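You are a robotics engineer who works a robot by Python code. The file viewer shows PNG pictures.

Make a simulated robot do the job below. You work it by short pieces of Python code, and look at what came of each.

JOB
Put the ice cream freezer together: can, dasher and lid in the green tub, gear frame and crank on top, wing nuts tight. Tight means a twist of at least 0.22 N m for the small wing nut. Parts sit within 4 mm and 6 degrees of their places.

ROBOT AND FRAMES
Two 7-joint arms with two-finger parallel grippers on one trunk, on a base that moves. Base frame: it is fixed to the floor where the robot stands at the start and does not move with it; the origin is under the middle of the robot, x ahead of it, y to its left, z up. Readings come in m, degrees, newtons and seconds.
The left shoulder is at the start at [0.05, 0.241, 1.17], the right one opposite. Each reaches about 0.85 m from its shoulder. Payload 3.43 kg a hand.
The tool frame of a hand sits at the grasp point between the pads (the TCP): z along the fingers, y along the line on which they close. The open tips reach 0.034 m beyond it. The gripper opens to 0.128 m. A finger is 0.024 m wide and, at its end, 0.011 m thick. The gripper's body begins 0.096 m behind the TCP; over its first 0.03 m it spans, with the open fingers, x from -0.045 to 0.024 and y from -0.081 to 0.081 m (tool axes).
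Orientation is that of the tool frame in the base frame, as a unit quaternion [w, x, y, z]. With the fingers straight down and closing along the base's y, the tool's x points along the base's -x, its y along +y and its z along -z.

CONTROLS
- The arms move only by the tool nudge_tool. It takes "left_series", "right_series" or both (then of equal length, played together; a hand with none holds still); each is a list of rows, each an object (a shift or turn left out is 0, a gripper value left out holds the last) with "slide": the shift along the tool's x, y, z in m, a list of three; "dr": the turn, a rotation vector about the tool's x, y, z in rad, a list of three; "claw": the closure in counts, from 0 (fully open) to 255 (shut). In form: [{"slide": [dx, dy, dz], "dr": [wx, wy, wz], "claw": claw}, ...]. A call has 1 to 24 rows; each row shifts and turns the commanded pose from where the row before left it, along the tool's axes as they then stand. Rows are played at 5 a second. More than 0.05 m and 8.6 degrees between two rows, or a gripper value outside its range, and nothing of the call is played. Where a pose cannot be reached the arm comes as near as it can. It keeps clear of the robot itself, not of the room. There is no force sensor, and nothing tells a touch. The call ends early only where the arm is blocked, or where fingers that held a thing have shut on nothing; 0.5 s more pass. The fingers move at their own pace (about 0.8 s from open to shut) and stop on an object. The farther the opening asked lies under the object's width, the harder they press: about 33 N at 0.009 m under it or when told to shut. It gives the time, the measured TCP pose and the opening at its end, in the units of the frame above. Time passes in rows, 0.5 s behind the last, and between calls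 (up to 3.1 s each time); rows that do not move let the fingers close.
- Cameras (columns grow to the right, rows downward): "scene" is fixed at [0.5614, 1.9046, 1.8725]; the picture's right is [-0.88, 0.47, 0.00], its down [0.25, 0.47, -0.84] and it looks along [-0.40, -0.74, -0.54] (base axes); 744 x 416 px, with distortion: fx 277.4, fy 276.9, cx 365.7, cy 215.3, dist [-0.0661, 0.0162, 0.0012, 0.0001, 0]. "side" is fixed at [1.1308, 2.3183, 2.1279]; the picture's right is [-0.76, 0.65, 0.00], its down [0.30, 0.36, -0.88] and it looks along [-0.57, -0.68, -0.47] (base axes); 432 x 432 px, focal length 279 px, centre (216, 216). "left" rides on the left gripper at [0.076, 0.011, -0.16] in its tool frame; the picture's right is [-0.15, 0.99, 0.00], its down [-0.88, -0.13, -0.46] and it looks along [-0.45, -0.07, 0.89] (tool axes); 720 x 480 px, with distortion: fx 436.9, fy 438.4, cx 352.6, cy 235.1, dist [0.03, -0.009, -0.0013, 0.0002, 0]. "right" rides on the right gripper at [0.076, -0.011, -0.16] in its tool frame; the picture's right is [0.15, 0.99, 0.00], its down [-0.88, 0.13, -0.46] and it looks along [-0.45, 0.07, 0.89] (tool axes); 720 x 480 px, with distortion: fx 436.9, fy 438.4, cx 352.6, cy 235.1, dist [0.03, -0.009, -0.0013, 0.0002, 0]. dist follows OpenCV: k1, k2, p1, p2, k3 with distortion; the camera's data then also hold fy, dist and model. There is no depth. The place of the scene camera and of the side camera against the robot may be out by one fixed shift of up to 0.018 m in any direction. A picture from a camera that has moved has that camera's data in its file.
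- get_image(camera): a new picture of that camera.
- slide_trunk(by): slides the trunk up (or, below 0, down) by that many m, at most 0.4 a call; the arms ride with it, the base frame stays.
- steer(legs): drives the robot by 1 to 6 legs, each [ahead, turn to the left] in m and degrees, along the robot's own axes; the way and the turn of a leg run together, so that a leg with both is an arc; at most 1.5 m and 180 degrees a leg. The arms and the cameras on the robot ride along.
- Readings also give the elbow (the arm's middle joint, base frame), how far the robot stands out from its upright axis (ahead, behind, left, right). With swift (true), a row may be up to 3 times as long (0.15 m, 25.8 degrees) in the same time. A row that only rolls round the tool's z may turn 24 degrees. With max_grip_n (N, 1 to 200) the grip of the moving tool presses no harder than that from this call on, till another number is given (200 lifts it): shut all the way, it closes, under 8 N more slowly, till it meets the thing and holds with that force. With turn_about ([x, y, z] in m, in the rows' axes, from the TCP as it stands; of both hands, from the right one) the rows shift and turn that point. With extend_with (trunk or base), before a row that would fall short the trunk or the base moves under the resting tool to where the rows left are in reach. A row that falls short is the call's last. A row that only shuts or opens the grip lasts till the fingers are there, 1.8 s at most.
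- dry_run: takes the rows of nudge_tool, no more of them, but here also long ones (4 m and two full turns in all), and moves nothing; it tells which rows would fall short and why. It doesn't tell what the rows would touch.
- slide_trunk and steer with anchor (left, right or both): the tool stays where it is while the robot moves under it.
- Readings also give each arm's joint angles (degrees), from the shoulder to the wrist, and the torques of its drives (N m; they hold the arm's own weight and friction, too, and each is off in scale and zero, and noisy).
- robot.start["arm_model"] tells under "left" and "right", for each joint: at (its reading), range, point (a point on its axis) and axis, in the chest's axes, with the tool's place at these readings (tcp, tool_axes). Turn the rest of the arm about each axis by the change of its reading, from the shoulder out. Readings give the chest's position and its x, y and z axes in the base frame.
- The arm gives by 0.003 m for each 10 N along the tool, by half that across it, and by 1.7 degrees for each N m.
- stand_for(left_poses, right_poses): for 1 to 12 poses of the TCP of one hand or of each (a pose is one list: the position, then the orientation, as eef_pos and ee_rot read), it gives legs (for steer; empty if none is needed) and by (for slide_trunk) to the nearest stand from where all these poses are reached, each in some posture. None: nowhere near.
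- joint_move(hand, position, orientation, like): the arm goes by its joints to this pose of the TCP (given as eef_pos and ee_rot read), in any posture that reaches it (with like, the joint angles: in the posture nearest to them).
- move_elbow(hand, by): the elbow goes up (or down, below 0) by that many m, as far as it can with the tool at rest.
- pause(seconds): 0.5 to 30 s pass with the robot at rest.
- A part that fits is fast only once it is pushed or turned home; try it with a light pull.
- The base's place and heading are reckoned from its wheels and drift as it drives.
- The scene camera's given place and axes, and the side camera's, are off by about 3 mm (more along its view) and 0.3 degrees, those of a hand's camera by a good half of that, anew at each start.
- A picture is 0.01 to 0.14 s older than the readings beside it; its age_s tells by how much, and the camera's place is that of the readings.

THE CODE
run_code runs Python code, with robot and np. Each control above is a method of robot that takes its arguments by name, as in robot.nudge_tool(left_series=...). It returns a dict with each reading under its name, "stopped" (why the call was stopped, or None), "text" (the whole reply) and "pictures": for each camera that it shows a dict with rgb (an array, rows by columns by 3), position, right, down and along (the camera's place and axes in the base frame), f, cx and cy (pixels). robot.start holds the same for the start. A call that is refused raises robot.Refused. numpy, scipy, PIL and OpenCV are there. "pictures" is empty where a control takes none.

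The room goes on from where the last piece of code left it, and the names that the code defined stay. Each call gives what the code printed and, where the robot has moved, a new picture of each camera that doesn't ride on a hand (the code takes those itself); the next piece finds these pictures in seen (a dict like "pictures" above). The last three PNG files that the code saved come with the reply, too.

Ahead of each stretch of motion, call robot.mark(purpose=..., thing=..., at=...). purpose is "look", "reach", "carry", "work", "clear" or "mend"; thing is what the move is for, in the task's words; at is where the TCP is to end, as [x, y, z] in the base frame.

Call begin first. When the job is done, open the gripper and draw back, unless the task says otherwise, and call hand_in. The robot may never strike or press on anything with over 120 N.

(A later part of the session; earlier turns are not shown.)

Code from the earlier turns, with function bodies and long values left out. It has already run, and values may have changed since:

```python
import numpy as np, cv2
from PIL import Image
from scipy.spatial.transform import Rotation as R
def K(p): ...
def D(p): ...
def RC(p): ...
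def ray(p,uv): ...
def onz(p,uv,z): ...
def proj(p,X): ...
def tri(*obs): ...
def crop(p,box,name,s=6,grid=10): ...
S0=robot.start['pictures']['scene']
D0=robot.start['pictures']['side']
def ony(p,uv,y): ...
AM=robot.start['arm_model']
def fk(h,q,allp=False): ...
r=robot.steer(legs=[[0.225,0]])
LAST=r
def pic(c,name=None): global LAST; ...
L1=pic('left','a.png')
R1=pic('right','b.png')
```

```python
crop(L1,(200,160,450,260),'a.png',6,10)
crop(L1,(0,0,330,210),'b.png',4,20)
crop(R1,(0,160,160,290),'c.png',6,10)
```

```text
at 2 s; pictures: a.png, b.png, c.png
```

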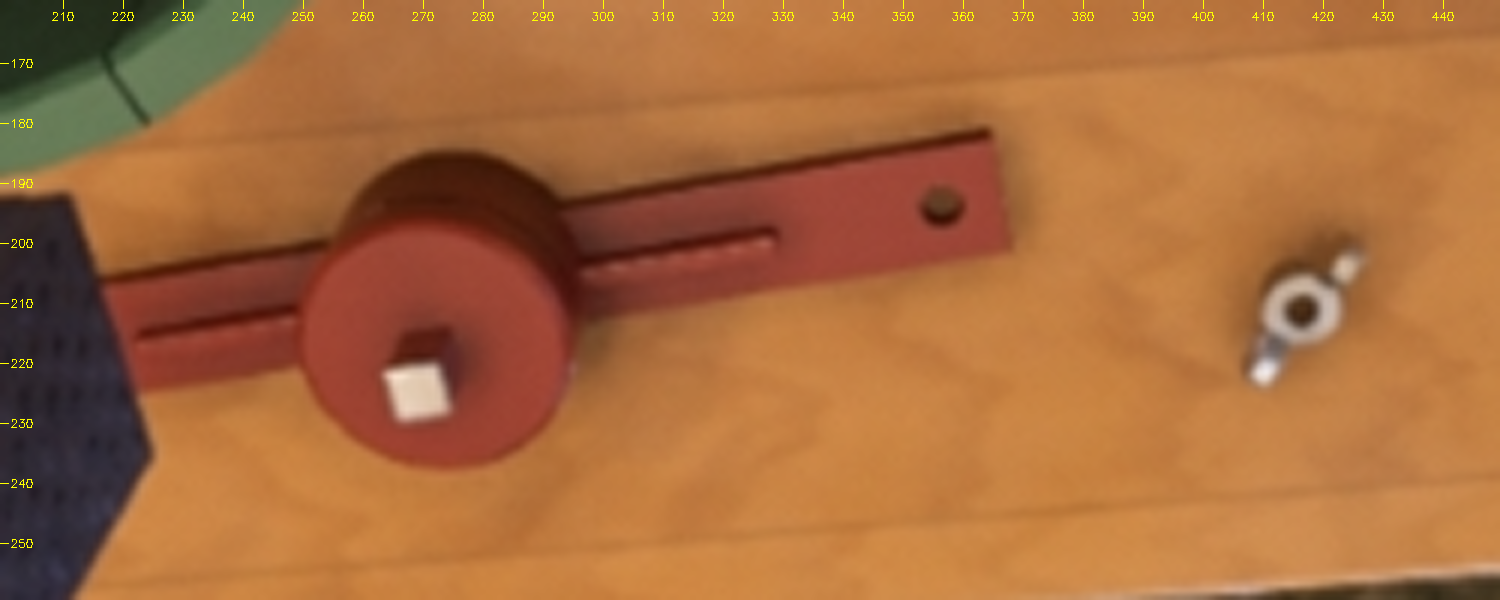

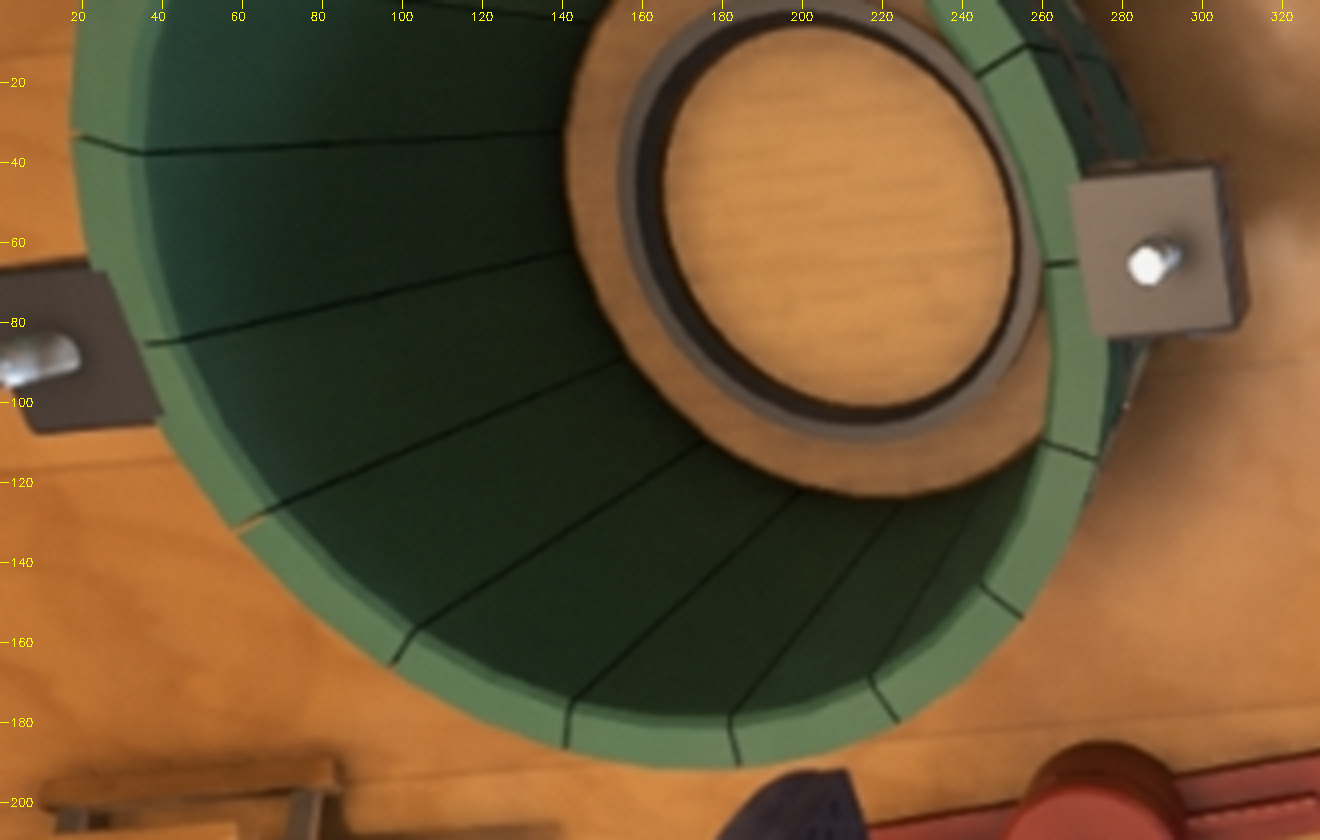

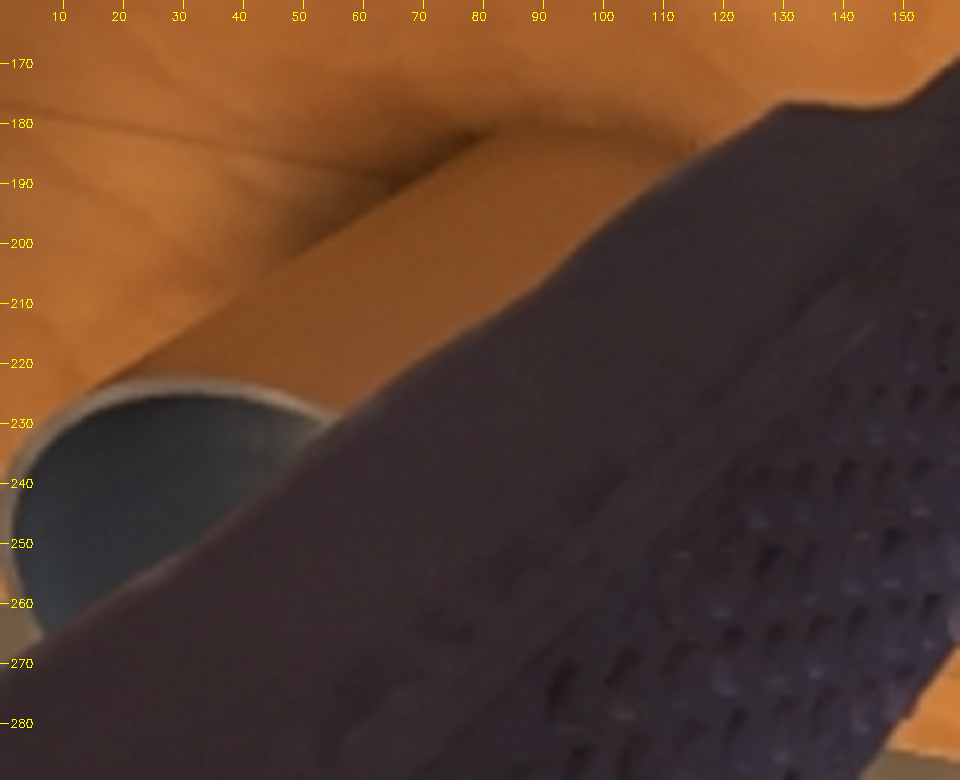

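```python
def cp(X,Y,x0,y0,s): return (x0+X/s-0.5,y0+Y/s-0.5)
Lb=lambda X,Y:cp(X,Y,0,0,4); Rc=lambda X,Y:cp(X,Y,320,80,4); La=lambda X,Y:cp(X,Y,200,160,6)
Ld=lambda X,Y:cp(X,Y,0,160,8); Rd=lambda X,Y:cp(X,Y,160,190,8)
F={'studL':(Lb(1147,266),Rc(1049,619)),'studR':(Lb(6,372),Rc(120,440)),
'blkL near outer':(Lb(1214,167),Rc(1088,537)),'blkL near inner':(Lb(1068,184),Rc(980,521)),'blkL far outer':(Lb(1233,327),Rc(1032,645)),
'blkR near inner':(Lb(106,271),Rc(199,360)),'blkR far inner':(Lb(163,418),Rc(174,478)),'blkR far outer':(Lb(35,434),Rc(56,456)),
'holeL':(La(941,206),Rc(691,826)),'sq':(La(418,392),Rc(428,884)),'lidhole':((468,105),Rc(1194,677)),'dtip':(Ld(1045,450),Rd(1130,535)),
'frame corner':(La(1012,250),Rc(717,858)),
'blade far top end':(Ld(630,712),Rd(710,697)),'blade near top end':(Ld(475,385),Rd(748,400)),'blade near low end':(Ld(672,265),Rd(805,270))}
for k,(a,b) in F.items(): print(k,*tri((L1,a),(R1,b)))
from scipy.optimize import least_squares
def fitcirc(obs,x0,fixz=None,fixr=None):
    def un(x): return x[0],x[1],(x[2] if fixz is None else fixz),(x[3] if fixr is None else fixr)
    def f(x):
        cx,cy,z,r=un(x)
        return [np.hypot(*(onz(p,uv,z)[:2]-[cx,cy]))-r for p,uvs in obs for uv in uvs]
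    s=least_squares(f,x0); return np.array(un(s.x)),np.abs(s.fun).max()
print('ring floor',fitcirc([(L1,[Lb(*a) for a in [(663,190),(800,26),(1014,250),(868,407),(710,325),(700,75),(950,100),(975,355)]]),(R1,[Rc(*a) for a in [(310,310),(445,440),(614,275),(560,170),(560,390),(345,400)]])],[.6,.09,.78,.05]))
print('ring top in',fitcirc([(L1,[Lb(*a) for a in [(636,185),(790,11),(862,424),(690,330),(672,70)]]),(R1,[Rc(*a) for a in [(300,315),(450,463),(636,280),(585,405),(340,420)]])],[.6,.09,.78,.05]))
Rcan=lambda X,Y:cp(X,Y,0,160,6)
for z in [0.90,0.91,0.92,0.93]:
    print('can',fitcirc([(R1,[Rcan(*a) for a in [(3,490),(45,420),(110,385),(190,377),(270,388),(335,412),(8,590),(32,640)]])],[.76,-.3,.92,.05],fixz=z))
```

```text
studL [0.6079 0.2056 0.9651] [array([ 0.2, -1.1]), array([-0.5,  0.7])]
studR [ 0.5959 -0.0186  0.9594] [array([ 0.1, -0.8]), array([-0.3,  0.6])]
blkL near outer [0.5939 0.2194 0.945 ] [array([ 0.3, -1.4]), array([-0.7,  0.9])]
blkL near inner [0.5927 0.191  0.947 ] [array([ 0.2, -1.3]), array([-0.7,  0.8])]
blkL far outer [0.6236 0.2171 0.9454] [array([ 0.1, -0.7]), array([-0.3,  0.4])]
blkR near inner [ 0.5809 -0.0024  0.9421] [array([ 0.1, -1.8]), array([-0.7,  1.3])]
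blkR far inner [ 0.6095 -0.0036  0.9444] [array([ 0.1, -0.8]), array([-0.3,  0.6])]
blkR far outer [ 0.609  -0.0326  0.942 ] [array([ 0.1, -0.9]), array([-0.3,  0.7])]
holeL [0.7966 0.2327 0.7661] [array([ 0. , -0.1]), array([-0. ,  0.1])]
sq [0.7998 0.1207 0.8218] [array([-0. ,  0.2]), array([ 0.1, -0.1])]
lidhole [0.6974 0.3802 0.7876] [array([ 0.1, -0.4]), array([-0.2,  0.3])]
dtip [ 0.7737 -0.0662  0.7881] [array([ 0.1, -0.5]), array([-0.2,  0.4])]
frame corner [0.8097 0.2471 0.766 ] [array([ 0. , -0.1]), array([-0. ,  0.1])]
blade far top end [ 0.8001 -0.1347  0.8141] [array([-0.1,  0.5]), array([ 0.2, -0.4])]
blade near top end [ 0.74   -0.1305  0.8164] [array([ 0.1, -0.5]), array([-0.2,  0.4])]
blade near low end [ 0.7419 -0.131   0.7617] [array([ 0.1, -0.3]), array([-0.1,  0.3])]
ring floor (array([0.6006, 0.0928, 0.7805, 0.049 ]), np.float64(0.0017968769340098306))
ring top in (array([0.6009, 0.0939, 0.7891, 0.0532]), np.float64(0.0008882667130872268))
can (array([ 0.7533, -0.3495,  0.9   ,  0.0476]), np.float64(0.0002774493614127946))
can (array([ 0.7464, -0.3423,  0.91  ,  0.0465]), np.float64(0.00027112112434405505))
can (array([ 0.7394, -0.3352,  0.92  ,  0.0454]), np.float64(0.00026477437367875695))
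can (array([ 0.7325, -0.328 ,  0.93  ,  0.0443]), np.float64(0.000258430458037924))
at 2 s; pictures: none, as the robot has not moved
```

```python
from scipy.spatial.transform import Slerp
def q2R(q): return R.from_quat([q[1],q[2],q[3],q[0]])
def R2q(r): q=r.as_quat(); return [float(q[3]),float(q[0]),float(q[1]),float(q[2])]
RD=q2R([0,0,1,0])
def down(yaw=0): return R.from_euler('z',yaw,degrees=True)*RD
def meas(h,r=None):
    r=r or LAST
    return np.array(r[h+'_eef_pos'],float),q2R(r[h+'_ee_rot'])
CMD={h:meas(h) for h in ['left','right']}
def claw(w): return int(round(np.clip(255*(1-w/0.128),0,255)))
def path(start,wps,ease=True,n=None):
    # wps: dicts p, R, w (opening reached by the end of the leg), v (m per row), a (deg per row), b (blend radius at this corner)
    P=[start[0]];Q=[start[1]];C=[]
    for w in wps:
        p=np.array(w.get('p',P[-1]),float);q=w.get('R',Q[-1])
        C.append(max(np.linalg.norm(p-P[-1])/w.get('v',0.04),np.degrees((Q[-1].inv()*q).magnitude())/w.get('a',7.5),w.get('n',1e-3)))
        P.append(p);Q.append(q)
    T=np.r_[0,np.cumsum(C)];sl=Slerp(T,R.concatenate(Q));P=np.array(P)
    lin=lambda t:np.array([np.interp(t,T,P[:,k]) for k in range(3)])
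    def at(t):
        for i in range(1,len(T)-1):
            b=wps[i-1].get('b',0.03)
            if b<=0: continue
            d0=min(0.5,b/max(np.linalg.norm(P[i]-P[i-1]),1e-6))*C[i-1];d1=min(0.5,b/max(np.linalg.norm(P[i+1]-P[i]),1e-6))*C[i]
            if T[i]-d0<t<T[i]+d1:
                u=0.5*(t-T[i]+d0)/d0 if t<T[i] else 0.5+0.5*(t-T[i])/d1
                return (1-u)**2*lin(T[i]-d0)+2*u*(1-u)*P[i]+u*u*lin(T[i]+d1),sl(t)
        return lin(t),sl(min(t,T[-1]))
    N=n or max(1,int(np.ceil(T[-1]+(1 if ease and T[-1]>2 else 0)-1e-6)))
    wgt=np.ones(N)
    if ease and N>3: wgt[0]=wgt[-1]=0.5
    ts=np.cumsum(wgt)/wgt.sum()*T[-1]
    out=[]
    for t in ts:
        i=min(max(np.searchsorted(T,t-1e-9)-1,0),len(wps)-1)
        out.append(at(t)+(wps[i].get('w'),))
    return out
def torows(start,poses):
    rows=[];p,q=start
    for P,Q,w in poses:
        row={'slide':[float(x) for x in q.inv().apply(P-p)],'dr':[float(x) for x in (q.inv()*Q).as_rotvec()]}
        if w is not None: row['claw']=claw(w)
        rows.append(row);p,q=P,Q
    return rows
def show(r,hs):
    for h in hs:
        p,q=meas(h,r)
        print(h,'pos',p,'err mm',np.round((p-CMD[h][0])*1000,1),'rot err',np.round(np.degrees((q*CMD[h][1].inv()).as_rotvec()),2),'w',r[h+'_gripper_width'])
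        print('   q',r[h+'_joint angles'],'tau',r[h+'_joint torques'],'elbow',r[h+'_elbow'])
    print('   t',r['time'],'chest',r['chest position'],'stopped',r['stopped'])
LOG=[]
def go(left=None,right=None,dry=False,quiet=False,ease=True,**kw):
    global LAST
    W={h:w for h,w in [('left',left),('right',right)] if w}
    ps={h:path(CMD[h],w,ease) for h,w in W.items()}
    n=max(len(v) for v in ps.values())
    ps={h:path(CMD[h],w,ease,n) for h,w in W.items()}
    rows={h+'_series':torows(CMD[h],v) for h,v in ps.items()}
    if dry:
        if n>24:
            rows={h+'_series':torows(CMD[h],path(CMD[h],w,ease,24)) for h,w in W.items()}
        r=robot.dry_run(**rows); print(n,'rows:',r['text']); return r
    for i in range(0,n,24):
        r=robot.nudge_tool(**{k:v[i:i+24] for k,v in rows.items()},**kw)
        LAST=r;LOG.append({k:v for k,v in r.items() if k!='pictures'})
        for h in W: CMD[h]=ps[h][min(i+24,n)-1][:2]
        if r['stopped']:
            print(r['text']); show(r,W)
            for h in W: CMD[h]=meas(h)
            return r
    if not quiet: show(r,W)
    return r
def pic(c,name=None):
    r=robot.get_image(camera=c); p=r['pictures'][c]; p['h']=c
    if c in CMD: p['tcp']=meas(c); p['cmd']=CMD[c]; p['w']=LAST[c+'_gripper_width']; p['q']=LAST[c+'_joint angles']; p['chest']=(LAST['chest position'],LAST['chest axes'])
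    if name: Image.fromarray(p['rgb']).save(name)
    return p
for p,h in [(L1,'left'),(R1,'right')]: p['h']=h;p['tcp']=meas(h)
for p,h in [(P0left,'left'),(P0right,'right')]: p['h']=h;p['tcp']=meas(h,robot.start)
for p in [P0left,L1,P0right,R1]:
    t,q=p['tcp'];print(q.inv().apply(p['position']-t),np.degrees((q.inv()*R.from_matrix(RC(p))).as_rotvec()))
go(right=[dict(p=[0.735,-0.343,1.02],R=down(0))],dry=True)
go(right=[dict(p=[0.735,-0.343,1.02],R=down(0)),dict(p=[0.748,-0.344,0.895]),dict(p=[0.73,-0.32,1.13]),dict(p=[0.601,0.093,1.13]),dict(p=[0.601,0.093,0.91])],dry=True)
```

```text
[ 0.0763  0.0107 -0.1572] [-20.1831 -23.2698  96.4439]
[ 0.0753  0.0106 -0.1575] [-20.0781 -23.1902  96.3629]
[ 0.0757 -0.0106 -0.1605] [-22.399  -19.3871  79.9803]
[ 0.0761 -0.0125 -0.159 ] [-22.4031 -19.156   79.93  ]
12 rows: every row is in reach
37 rows: every row is in reach
at 2 s; pictures: scene, side
```

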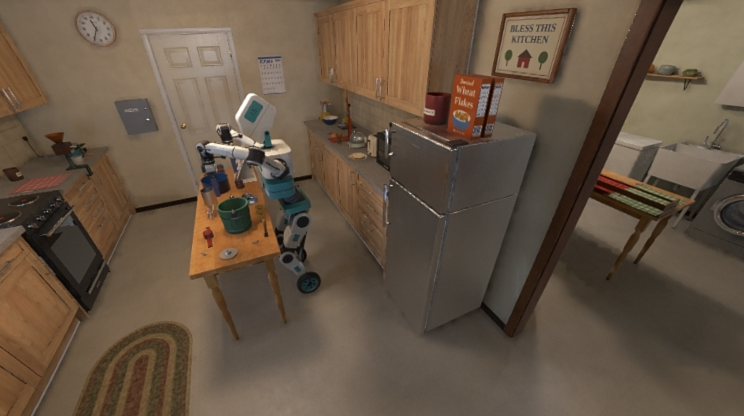

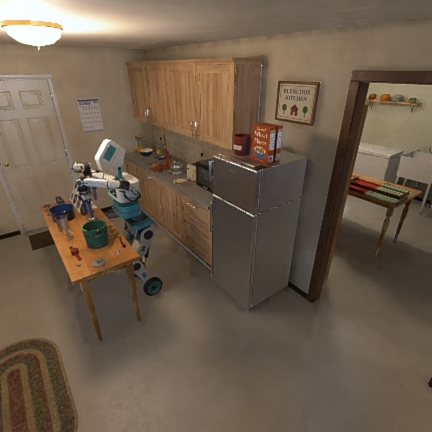

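```python
robot.mark(purpose='reach',thing='can',at=[0.748,-0.344,0.90])
go(right=[dict(p=[0.745,-0.343,1.01],R=down(0))])
R2=pic('right','a.png')
def fkw(h,q,chest):
    P,M=fk(h,q);A=np.array(chest[1]).T
    return A@P+chest[0],R.from_matrix(A@M)
for p,r in [(P0left,robot.start),(P0right,robot.start)]:
    p['q']=r[p['h']+'_joint angles'];p['chest']=(r['chest position'],r['chest axes'])
for p,p0 in [(L1,P0left),(R1,P0right)]:
    p['q']=p0['q'];p['chest']=([0.2232,-0.0007,1.1703],[[1.0,-0.005,-0.0004],[0.005,1.0,0.0],[0.0004,0.0,1.0]])
L2=pic('left')
for p in [P0left,L1,L2,P0right,R1,R2]:
    t,q=fkw(p['h'],p['q'],p['chest']);print(p['position'],p['along'],q.inv().apply(p['position']-t),np.degrees((q.inv()*R.from_matrix(RC(p))).as_rotvec()))
print(LAST['text'])
```

```text
right pos [ 0.7439 -0.3441  1.006 ] err mm [-1.1 -1.1 -4. ] rot err [0.11 0.   0.34] w 0.1282
   q [100.0, 51.7, -92.2, 81.2, 95.4, -96.5, 29.2] tau [14.35, -0.37, 5.94, -0.2, -0.14, 0.04, 0.04] elbow [0.4728, -0.4755, 1.2053]
   t 5.0 chest [0.2233, -0.0007, 1.1706] stopped None
[0.3539 0.2625 1.3184] [ 0.4507 -0.0652 -0.8903] [ 0.076   0.0105 -0.1587] [-20.1332 -23.129   96.398 ]
[0.5787 0.2602 1.3177] [ 0.4505 -0.0677 -0.8903] [ 0.0763  0.0109 -0.1579] [-20.137  -23.1647  96.3569]
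[0.5788 0.2604 1.3179] [ 0.4509 -0.068  -0.89  ] [ 0.0762  0.0111 -0.1577] [-19.9899 -23.221   96.4308]
[ 0.2284 -0.0338  1.3381] [ 0.4525  0.067  -0.8893] [ 0.0754 -0.0111 -0.1602] [-22.3453 -19.3775  79.8226]
[ 0.4502 -0.0362  1.3375] [ 0.4505  0.0643 -0.8905] [ 0.0772 -0.0114 -0.1595] [-22.2509 -19.2847  79.9121]
[ 0.6679 -0.3563  1.1646] [ 0.4512  0.0709 -0.8896] [ 0.0771 -0.011  -0.1586] [-22.3948 -19.3336  79.7936]
time: 5.0
left_eef_pos: [0.6541, 0.2494, 1.1605]
left_ee_rot: [0.0, 0.002, 1.0, 0.0]
left_gripper_width: 0.1279
left_joint angles: [-35.8, 137.2, 56.6, 94.8, 127.3, -95.0, 42.2]
left_joint torques: [13.46, 3.78, 7.17, -4.67, 0.04, -0.09, 0.04]
left_elbow: [0.4258, 0.4378, 1.3606]
right_eef_pos: [0.7439, -0.3441, 1.006]
right_ee_rot: [0.0, -0.003, 1.0, 0.001]
right_gripper_width: 0.1282
right_joint angles: [100.0, 51.7, -92.2, 81.2, 95.4, -96.5, 29.2]
right_joint torques: [14.35, -0.37, 5.94, -0.2, -0.14, 0.04, 0.04]
right_elbow: [0.4728, -0.4755, 1.2053]
right joints allow a turn about the tool's z of: [140.0, -200.0]
trunk travel left (down, up): [-0.341, 0.06]
robot x, y, heading: [0.2259, -0.0045, -0.3]
stands out: [0.57, 0.28, 0.513, 0.533]
chest position: [0.2233, -0.0007, 1.1706]
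chest axes: [[1.0, -0.0049, 0.0001], [0.0049, 1.0, 0.0], [-0.0001, 0.0, 1.0]]
at 5 s; pictures: scene, side, a.png
```

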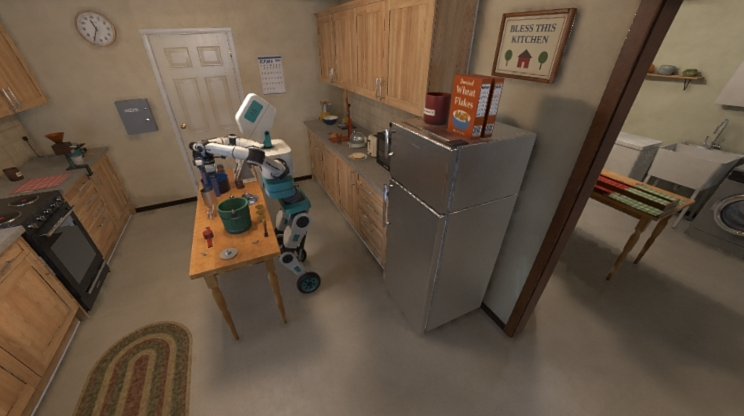

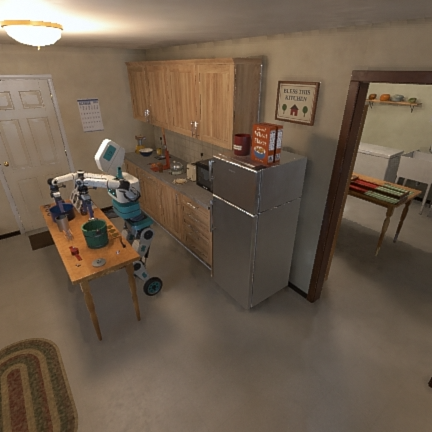

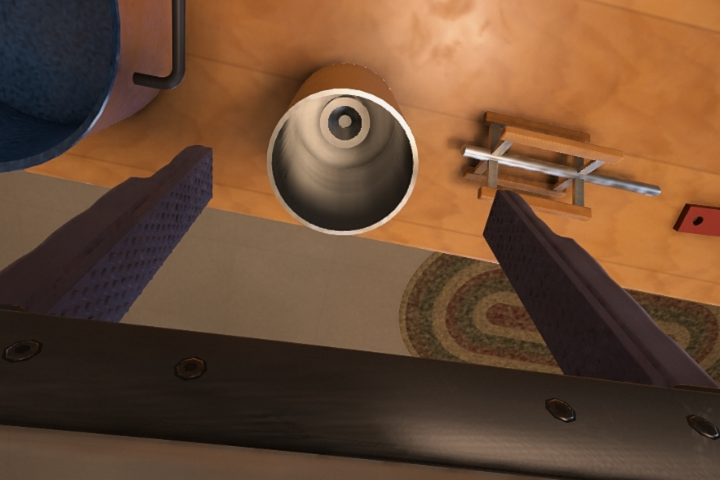

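```python
crop(R2,(255,50,435,245),'a.png',6,10)
crop(R2,(445,95,720,250),'b.png',5,10)
print(tri((R2,(697.5,221.5)),(R1,Rc(116,767))))
```

```text
(array([0.8005, 0.0077, 0.7704]), [array([-0.3, -1.4]), array([0.1, 0.9])])
at 5 s; pictures: a.png, b.png
```

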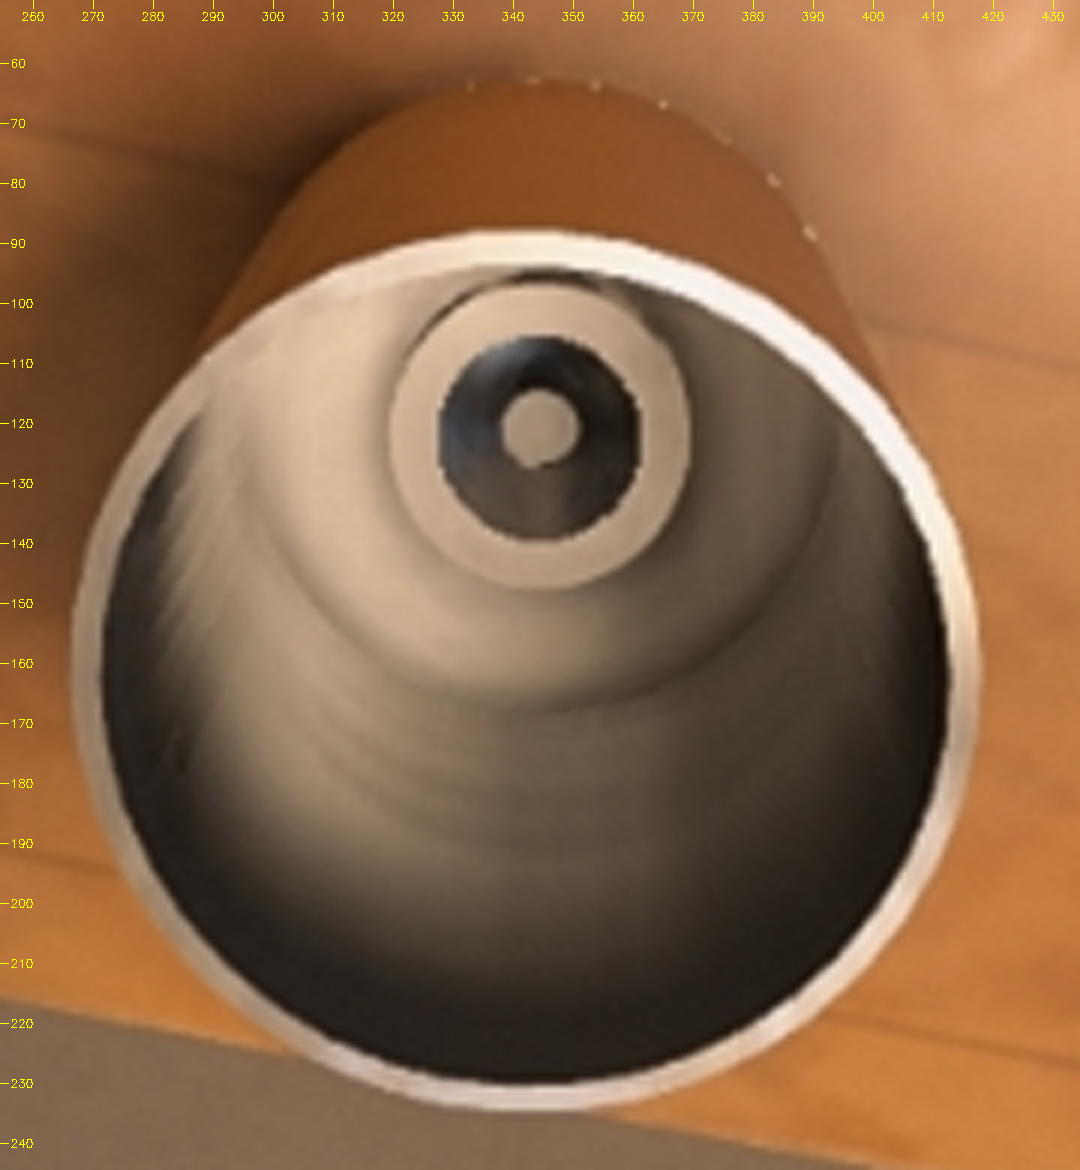

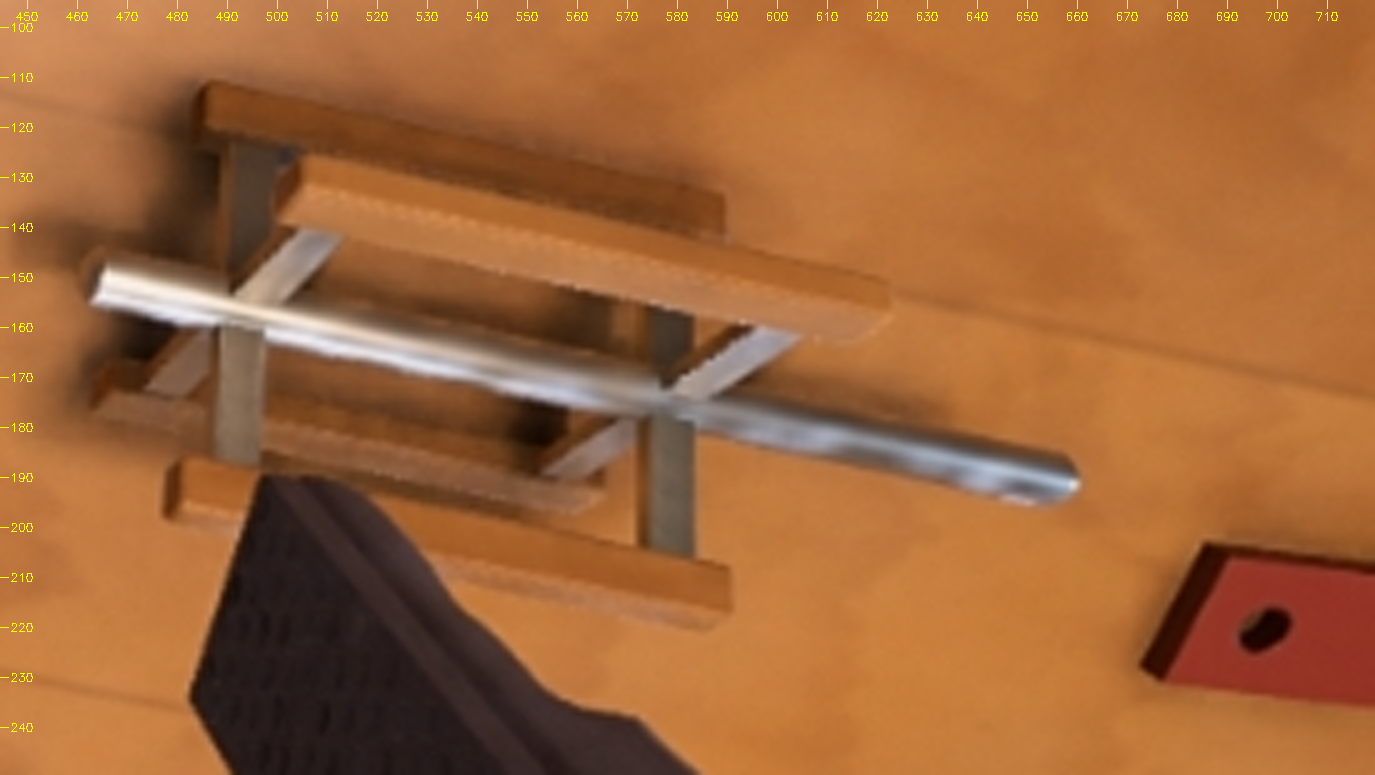

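```python
A=lambda X,Y:cp(X,Y,255,50,6); B=lambda X,Y:cp(X,Y,445,95,5)
rim2=[A(*a) for a in [(70,665),(520,228),(982,680),(535,1111),(200,355),(880,385),(290,1052),(850,985)]]
rim1=[Rcan(*a) for a in [(3,490),(45,420),(110,385),(190,377),(270,388),(335,412),(8,590),(32,640)]]
print('can rim',fitcirc([(R1,rim1),(R2,rim2)],[.76,-.3,.92,.05]))
print('can bottom',fitcirc([(R2,[A(*a) for a in [(535,79),(665,103),(775,179),(813,233),(400,115),(305,185)]])],[.76,-.3,.92,.05],fixz=0.760))
print('socket',fitcirc([(R2,[A(*a) for a in [(388,435),(540,282),(692,435),(540,590)]])],[.76,-.3,.92,.05],fixz=0.772))
print('funnel',fitcirc([(R2,[A(*a) for a in [(437,435),(540,335),(642,435),(540,541)]])],[.76,-.3,.92,.05],fixz=0.772))
print('hole',fitcirc([(R2,[A(*a) for a in [(501,428),(540,389),(580,428),(540,467)]])],[.76,-.3,.92,.05],fixz=0.763))
print('dtip',tri((R2,B(1055,480)),(R1,Rd(1125,535)),(L1,Ld(1040,450))))
print('dbot',onz(R2,B(95,275),0.789))
print('pot handle',onz(R2,(185,70),0.87),onz(R2,(118,60),0.90))
print('lid',fitcirc([(L1,[(421,103),(466,55.5),(508.5,97),(463,144.5)]),(R1,[Rc(*a) for a in [(1200,521),(1320,610),(1170,771),(1100,548),(1280,710)]])],[.7,.38,.77,.05]))
```

```text
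can rim (array([ 0.7555, -0.3494,  0.8987,  0.0485]), np.float64(0.00131840498388177))
can bottom (array([ 0.7577, -0.3487,  0.76  ,  0.0487]), np.float64(0.0002603413702925647))
socket (array([ 0.7575, -0.3492,  0.772 ,  0.0225]), np.float64(2.2210637333042182e-05))
funnel (array([ 0.7574, -0.3493,  0.772 ,  0.0151]), np.float64(8.181910792696631e-05))
hole (array([ 0.7577, -0.3492,  0.763 ,  0.0059]), np.float64(8.802387207393608e-05))
dtip (array([ 0.7713, -0.0652,  0.7929]), [array([-1.2,  0.1]), array([0.9, 0.7]), array([-0.9, -0.8])])
dbot [ 0.7607 -0.2431  0.789 ]
pot handle [ 0.7182 -0.455   0.87  ] [ 0.7138 -0.4815  0.9   ]
lid (array([0.6977, 0.3803, 0.7685, 0.0529]), np.float64(0.0012433287086493355))
at 5 s; pictures: none, as the robot has not moved
```

```python
robot.mark(purpose='reach',thing='can',at=[0.7575,-0.349,0.886])
go(right=[dict(p=[0.7585,-0.348,0.95]),dict(p=[0.7585,-0.348,0.889],v=0.03)])
def grip(h,w,**kw):
    global LAST
    r=robot.nudge_tool(**{h+'_series':[{'claw':claw(w)}]},**kw);LAST=r;show(r,[h]);return r
R3=pic('right','a.png')
```

```text
right pos [ 0.7575 -0.3488  0.8871] err mm [-1.  -0.8 -1.9] rot err [0.11 0.   0.23] w 0.1282
   q [88.9, 50.0, -96.6, 77.8, 91.0, -82.5, 27.2] tau [14.25, 0.88, 6.23, 0.12, -0.08, 0.04, 0.02] elbow [0.4842, -0.4682, 1.1614]
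   t 6.3 chest [0.2228, -0.0004, 1.1691] stopped None
at 6 s; pictures: scene, side, a.png
```

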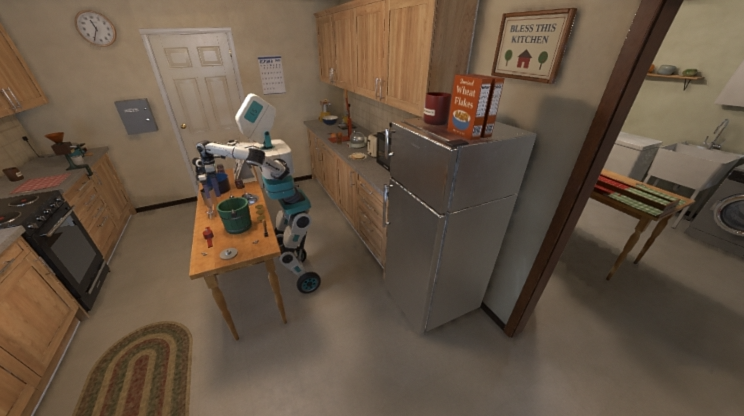

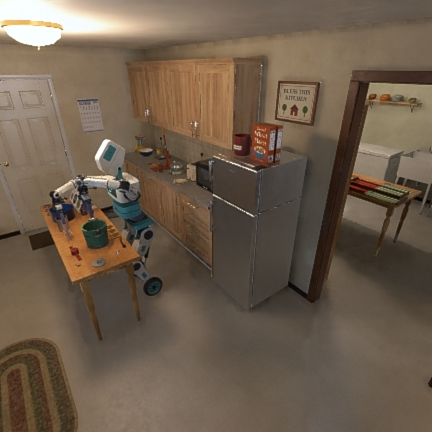

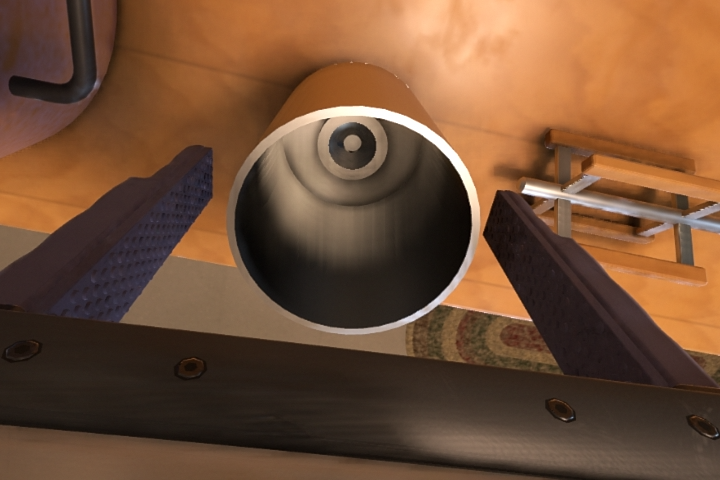

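```python
from scipy.ndimage import map_coordinates, gaussian_filter
def circ3(c,r,n=72,Rm=None,a0=0,a1=360):
    a=np.radians(np.linspace(a0,a1,n,endpoint=False));P=np.c_[np.cos(a),np.sin(a),0*a]*r
    return (P if Rm is None else Rm.apply(P))+np.array(c)
def edges(p,uv,nrm,w=3,sign=0,thr=6):
    im=p['rgb'].astype(float);out=[]
    ts=np.arange(-w,w+.01,0.25)
    for a,n in zip(uv,nrm):
        n=n/np.linalg.norm(n);pts=a+ts[:,None]*n
        if pts.min()<1 or pts[:,0].max()>im.shape[1]-2 or pts[:,1].max()>im.shape[0]-2: continue
        tn=np.array([-n[1],n[0]])
        v=sum(np.stack([map_coordinates(im[...,k],[(pts+o*tn)[:,1],(pts+o*tn)[:,0]],order=1) for k in range(3)],1) for o in (-.7,0,.7))/3
        g=np.gradient(gaussian_filter(v,(2.5,0),mode='nearest'),axis=0)*4
        m=np.linalg.norm(g,axis=1) if sign==0 else sign*g.sum(1)/1.7
        i=m.argmax()
        if 1<i<len(ts)-2 and m[i]>thr:
            d=0.5*(m[i-1]-m[i+1])/(m[i-1]-2*m[i]+m[i+1]);out.append(a+(ts[i]+d*.25)*n)
    return np.array(out)
def cedges(p,c,r,w=3,sign=0,n=72,a0=0,a1=360,Rm=None,thr=6):
    uv=proj(p,circ3(c,r,n,Rm,a0,a1));t=proj(p,circ3(c,r,n,Rm,a0+.5,a1+.5))-uv
    nr=np.c_[t[:,1],-t[:,0]];o=proj(p,circ3(c,r*1.01,n,Rm,a0,a1))-uv;nr*=np.sign((nr*o).sum(1))[:,None]
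    return edges(p,uv,nr,w,sign,thr)
def rays(p,uv):
    n=cv2.undistortPoints(np.array(uv,float)[:,None,:],K(p),D(p))[:,0]
    d=np.c_[n,np.ones(len(n))]@RC(p).T;return d/np.linalg.norm(d,axis=1)[:,None]
def onzs(p,uv,z):
    d=rays(p,uv);o=np.array(p['position']);return o+d*((z-o[2])/d[:,2])[:,None]
def fitcirc(obs,x0,fixz=None,fixr=None):
    def un(x): return x[0],x[1],(x[2] if fixz is None else fixz),(x[3] if fixr is None else fixr)
    def f(x):
        cx,cy,z,r=un(x)
        return np.concatenate([np.linalg.norm(onzs(p,uvs,z)[:,:2]-[cx,cy],axis=1)-r for p,uvs in obs])
    s=least_squares(f,x0,loss='soft_l1',f_scale=0.0003); return np.array(un(s.x)),round(float(np.median(np.abs(s.fun))*1000),2),len(s.fun)
def over(p,box,name,s,sets,grid=10):
    im=crop(p,box,name,s,grid)
    cols=[(255,0,0),(0,255,0),(0,255,255),(255,0,255),(255,255,255),(80,80,255)]
    for k,uv in enumerate(sets):
        uv=np.atleast_2d(np.array(uv,float))
        if uv.size==0: continue
        if uv.shape[1]==3: uv=proj(p,uv)
        for u,v in uv: cv2.circle(im,(int(round((u-box[0]+.5)*s)),int(round((v-box[1]+.5)*s))),2,cols[k%6],-1)
    Image.fromarray(im).save(name)
def toolcam(p):
    t,q=p['tcp'];c=dict(p);c['position']=q.inv().apply(p['position']-t)
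    for k in ['right','down','along']: c[k]=q.inv().apply(p[k])
    return c
e2=cedges(R2,[.7555,-.3494,.8987],.0485,2);
c0=fitcirc([(R3,[(227.5,220),(352,105.5),(481,220),(355,334.5)])],[.757,-.349,.895,.049],fixz=0.896)[0]
e3=cedges(R3,c0[:3],c0[3],2)
print(fitcirc([(R2,e2),(R3,e3)],c0),fitcirc([(R3,e3)],c0,fixz=0.896),fitcirc([(R2,e2)],c0,fixz=0.896))
grip('right',0.0)
R4=pic('right')
e4=cedges(R4,c0[:3],c0[3],3)
print(fitcirc([(R4,e4)],c0,fixz=0.896))
tips=[[sx*0.012,sy*0.064,0.034] for sx in(-1,1) for sy in (-1,1)]
over(toolcam(R3),(170,90,540,345),'a.png',3,[tips,e3],20)
over(R4,(170,50,540,345),'b.png',3,[e4],20)
```

```text
(array([ 0.7558, -0.3488,  0.9015,  0.047 ]), 0.13, 117) (array([ 0.7587, -0.3483,  0.896 ,  0.0487]), 0.04, 65) (array([ 0.757 , -0.349 ,  0.896 ,  0.0484]), 0.08, 52)
right pos [ 0.7575 -0.349   0.8873] err mm [-1.  -1.  -1.7] rot err [ 0.11 -0.11  0.23] w 0.0945
   q [88.9, 50.1, -96.6, 77.8, 91.0, -82.5, 27.1] tau [14.25, 0.64, 6.17, 0.14, 0.09, 0.03, 0.0] elbow [0.4852, -0.4688, 1.161]
   t 7.5 chest [0.2228, -0.0004, 1.1691] stopped None
(array([ 0.7588, -0.3482,  0.896 ,  0.0486]), 0.05, 66)
at 8 s; pictures: scene, side, a.png, b.png
```

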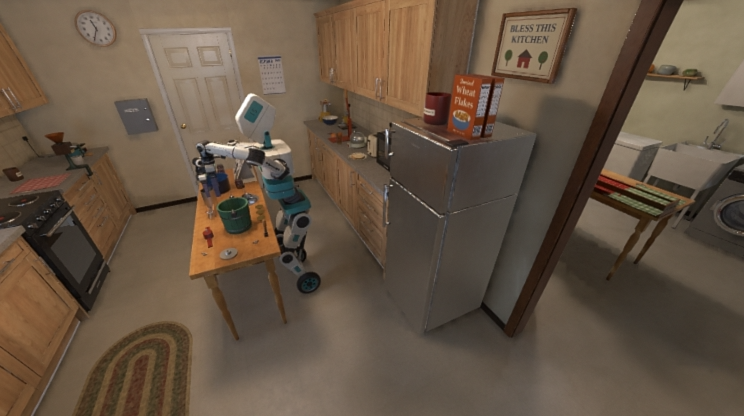

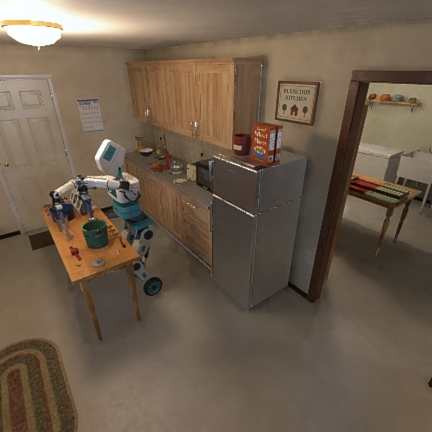

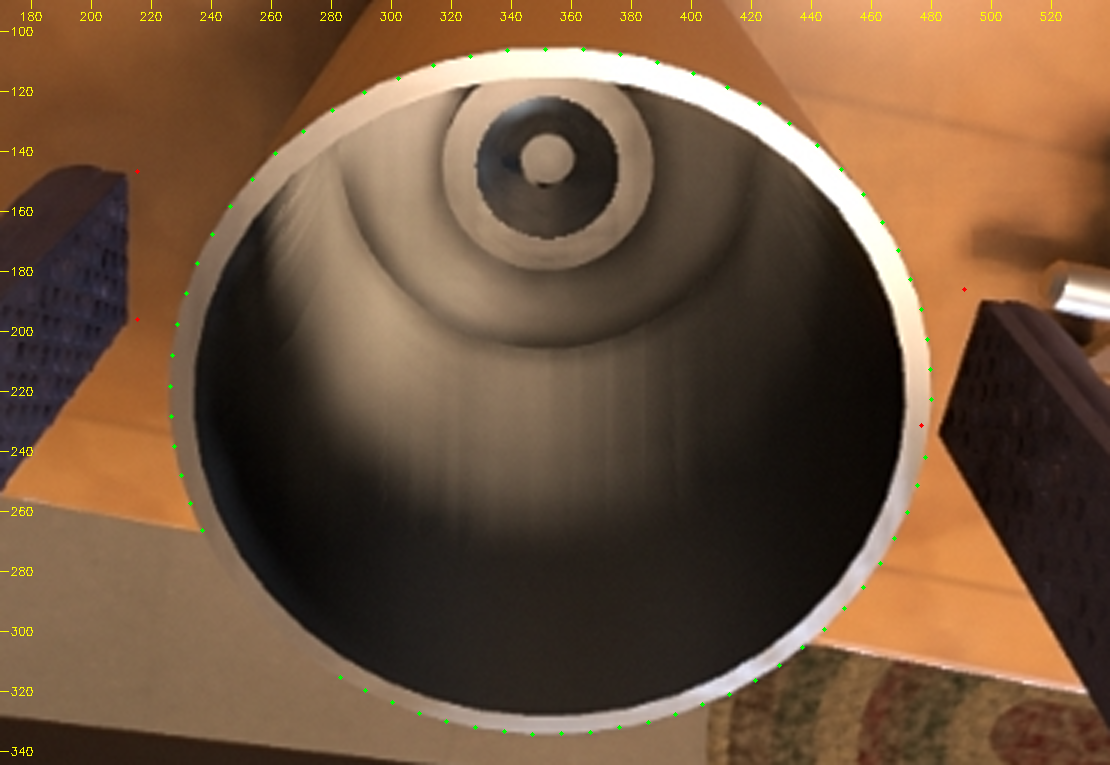

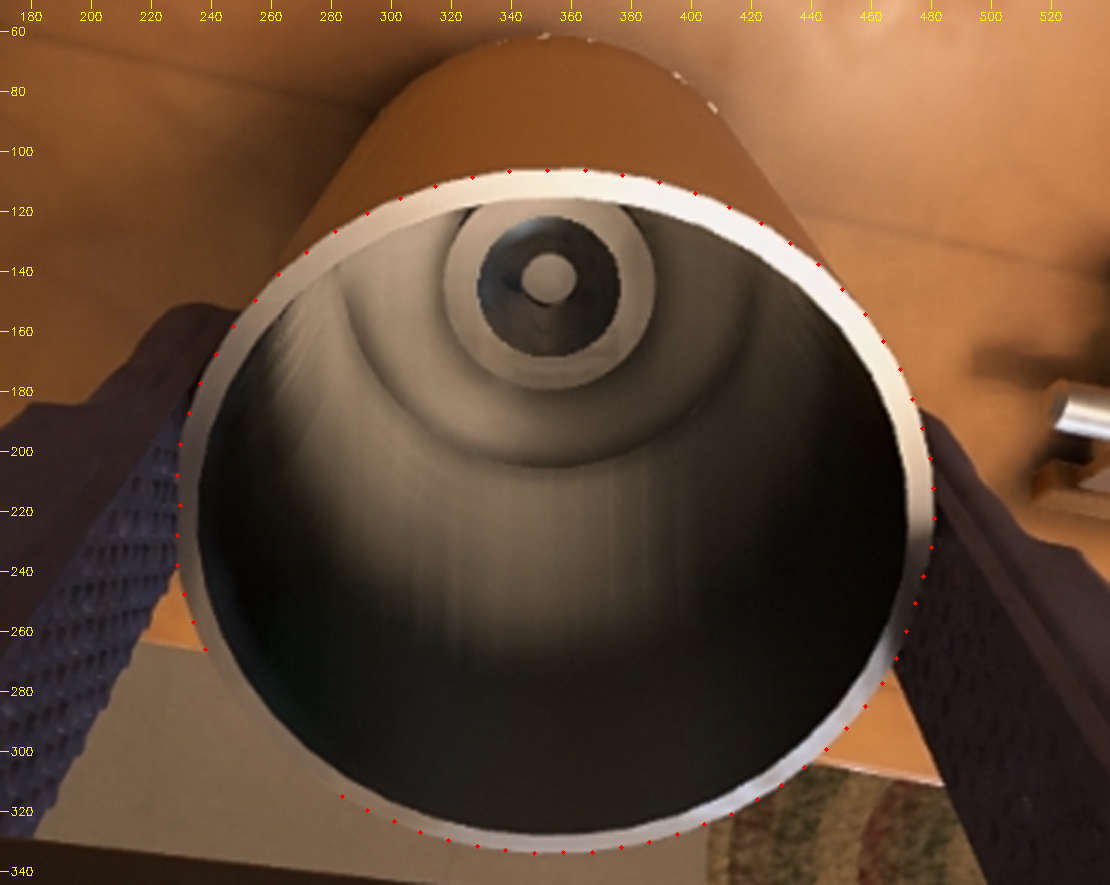

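```python
def chest(): return (LAST['chest position'],LAST['chest axes'])
def ik(h,P,Q,q0,wreg=1e-3,lim=True):
    rg=np.array(AM[h]['range']);ch=chest()
    def f(q):
        p,r=fkw(h,q,ch);return np.r_[(p-P)*10,(r*Q.inv()).as_rotvec(),np.radians(q-q0)*wreg]
    s=least_squares(f,np.clip(q0,rg[:,0]+.1,rg[:,1]-.1),bounds=(rg[:,0],rg[:,1]),x_scale=57.)
    return s.x,np.linalg.norm(s.fun[:6])
def sim(h,wps,every=3,start=None,q=None):
    q=np.array(LAST[h+'_joint angles']) if q is None else q;ps=path(start or CMD[h],wps)
    for i,(P,Q,w) in enumerate(ps):
        q,e=ik(h,P,Q,q)
        if i%every==0 or i==len(ps)-1 or e>0.01: print(i,np.round(P,3),np.round(q),round(e,3),'elbow',np.round(fk(h,q,True)[2][3]+chest()[0],2))
    return q
Rx=lambda a:R.from_euler('x',a,degrees=True);Ry=lambda a:R.from_euler('y',a,degrees=True);Rz=lambda a:R.from_euler('z',a,degrees=True)
for al in [45,35]:
    Rg=Rz(-3.5)*Rx(-al)*down(-90);print(Rg.as_matrix().T)
    pg=np.array([0.770,-0.082,0.79])-Rg.apply([0,0,0.015])
    wp=[dict(p=[0.72,0.30,1.16],R=Rz(-3.5)*Rx(-15)*down(-90)),dict(p=[0.78,0.0,1.0],R=Rg),dict(p=pg)]
    go(left=wp,dry=True)
    q=sim('left',wp,6)
Rg=Rz(-3.5)*Rx(-30)*down(-90);pg=np.array([0.770,-0.082,0.79])-Rg.apply([0,0,0.015])
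wp=[dict(p=[0.602,0.094,1.1]),dict(p=[0.75,-0.06,0.95],R=Rg),dict(p=pg)]
go(right=wp,dry=True)
```

```text
[[ 0.0432  0.7058 -0.7071]
 [ 0.9981 -0.061  -0.    ]
 [-0.0432 -0.7058 -0.7071]]
28 rows: left hand would fall short: row 17, 18, 19, 20, 21, 22, 23, 24 (row 17: joint 1, 2 at its end (1 is at the shoulder); short by 0.011 m and 1.0 degrees; another posture of the arm reaches the last pose; with extend_with the robot looks for a place from which the rows are in reach)
0 [0.657 0.251 1.16 ] [-36. 137.  57.  94. 127. -95.  38.] 0.0 elbow [0.42 0.44 1.35]
6 [0.688 0.275 1.16 ] [-43. 131.  64.  88. 123. -95. -11.] 0.0 elbow [0.43 0.46 1.32]
12 [0.714 0.289 1.157] [-52. 131.  71.  76. 125. -99. -62.] 0.0 elbow [0.45 0.46 1.3 ]
18 [0.759 0.106 1.056] [-66. 144.  66.  78. 141. -68. -64.] 0.0 elbow [0.52 0.41 1.27]
19 [0.766 0.072 1.038] [-66. 147.  61.  79. 148. -58. -67.] 0.039 elbow [0.52 0.39 1.27]
20 [0.773 0.037 1.02 ] [-66. 147.  57.  86. 152. -44. -69.] 0.158 elbow [0.52 0.4  1.27]
21 [0.778 0.006 0.999] [-66. 147.  53.  93. 156. -28. -72.] 0.314 elbow [0.52 0.4  1.27]
22 [ 0.778 -0.012  0.967] [-66. 147.  50.  99. 156. -17. -72.] 0.494 elbow [0.52 0.4  1.27]
23 [ 0.777 -0.025  0.93 ] [-66. 147.  46. 103. 156. -10. -73.] 0.71 elbow [0.52 0.4  1.27]
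24 [ 0.775 -0.038  0.893] [-66. 147.  44. 106. 155.  -6. -73.] 0.966 elbow [0.52 0.4  1.26]
25 [ 0.773 -0.052  0.856] [-66. 147.  41. 108. 153.  -4. -72.] 1.25 elbow [0.52 0.4  1.26]
26 [ 0.772 -0.065  0.819] [-66. 147.  39. 110. 149.  -2. -69.] 1.551 elbow [0.52 0.4  1.26]
27 [ 0.771 -0.071  0.801] [-66. 147.  39. 111. 144.  -1. -65.] 1.707 elbow [0.52 0.4  1.26]
[[ 0.05    0.8176 -0.5736]
 [ 0.9981 -0.061  -0.    ]
 [-0.035  -0.5725 -0.8192]]
28 rows: left hand would fall short: row 17, 18, 19, 20, 21, 22, 23, 24 (row 17: joint 1, 2 at its end (1 is at the shoulder); short by 0.031 m and 2.0 degrees; another posture of the arm reaches the last pose; with extend_with the robot looks for a place from which the rows are in reach)
0 [0.657 0.251 1.16 ] [-36. 137.  57.  94. 127. -95.  38.] 0.0 elbow [0.42 0.44 1.35]
6 [0.687 0.275 1.16 ] [-43. 131.  64.  88. 123. -95. -11.] 0.0 elbow [0.43 0.46 1.32]
12 [0.714 0.289 1.157] [-52. 131.  71.  76. 125. -99. -62.] 0.0 elbow [0.45 0.46 1.3 ]
18 [0.759 0.106 1.057] [-66. 147.  69.  77. 134. -71. -58.] 0.0 elbow [0.52 0.4  1.27]
19 [0.766 0.072 1.038] [-66. 147.  65.  82. 137. -60. -58.] 0.088 elbow [0.52 0.39 1.27]
20 [0.772 0.038 1.02 ] [-66. 147.  61.  88. 138. -45. -57.] 0.21 elbow [0.52 0.39 1.27]
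21 [0.778 0.007 1.   ] [-66. 147.  57.  94. 139. -31. -57.] 0.362 elbow [0.52 0.4  1.27]
22 [ 0.778 -0.012  0.968] [-66. 147.  52. 100. 137. -20. -55.] 0.532 elbow [0.52 0.4  1.27]
23 [ 0.777 -0.026  0.931] [-66. 147.  48. 104. 133. -12. -53.] 0.737 elbow [0.52 0.4  1.27]
24 [ 0.775 -0.039  0.894] [-66. 147.  45. 106. 128.  -8. -48.] 0.985 elbow [0.52 0.4  1.27]
25 [ 0.773 -0.053  0.857] [-66. 147.  43. 108. 120.  -5. -41.] 1.263 elbow [0.52 0.4  1.26]
26 [ 0.771 -0.067  0.821] [-66. 147.  40. 110. 109.  -4. -31.] 1.561 elbow [0.52 0.4  1.26]
27 [ 0.771 -0.073  0.802] [-66. 147.  40. 111. 102.  -3. -24.] 1.715 elbow [0.52 0.4  1.26]
31 rows: every row is in reach
at 8 s; pictures: scene, side
```

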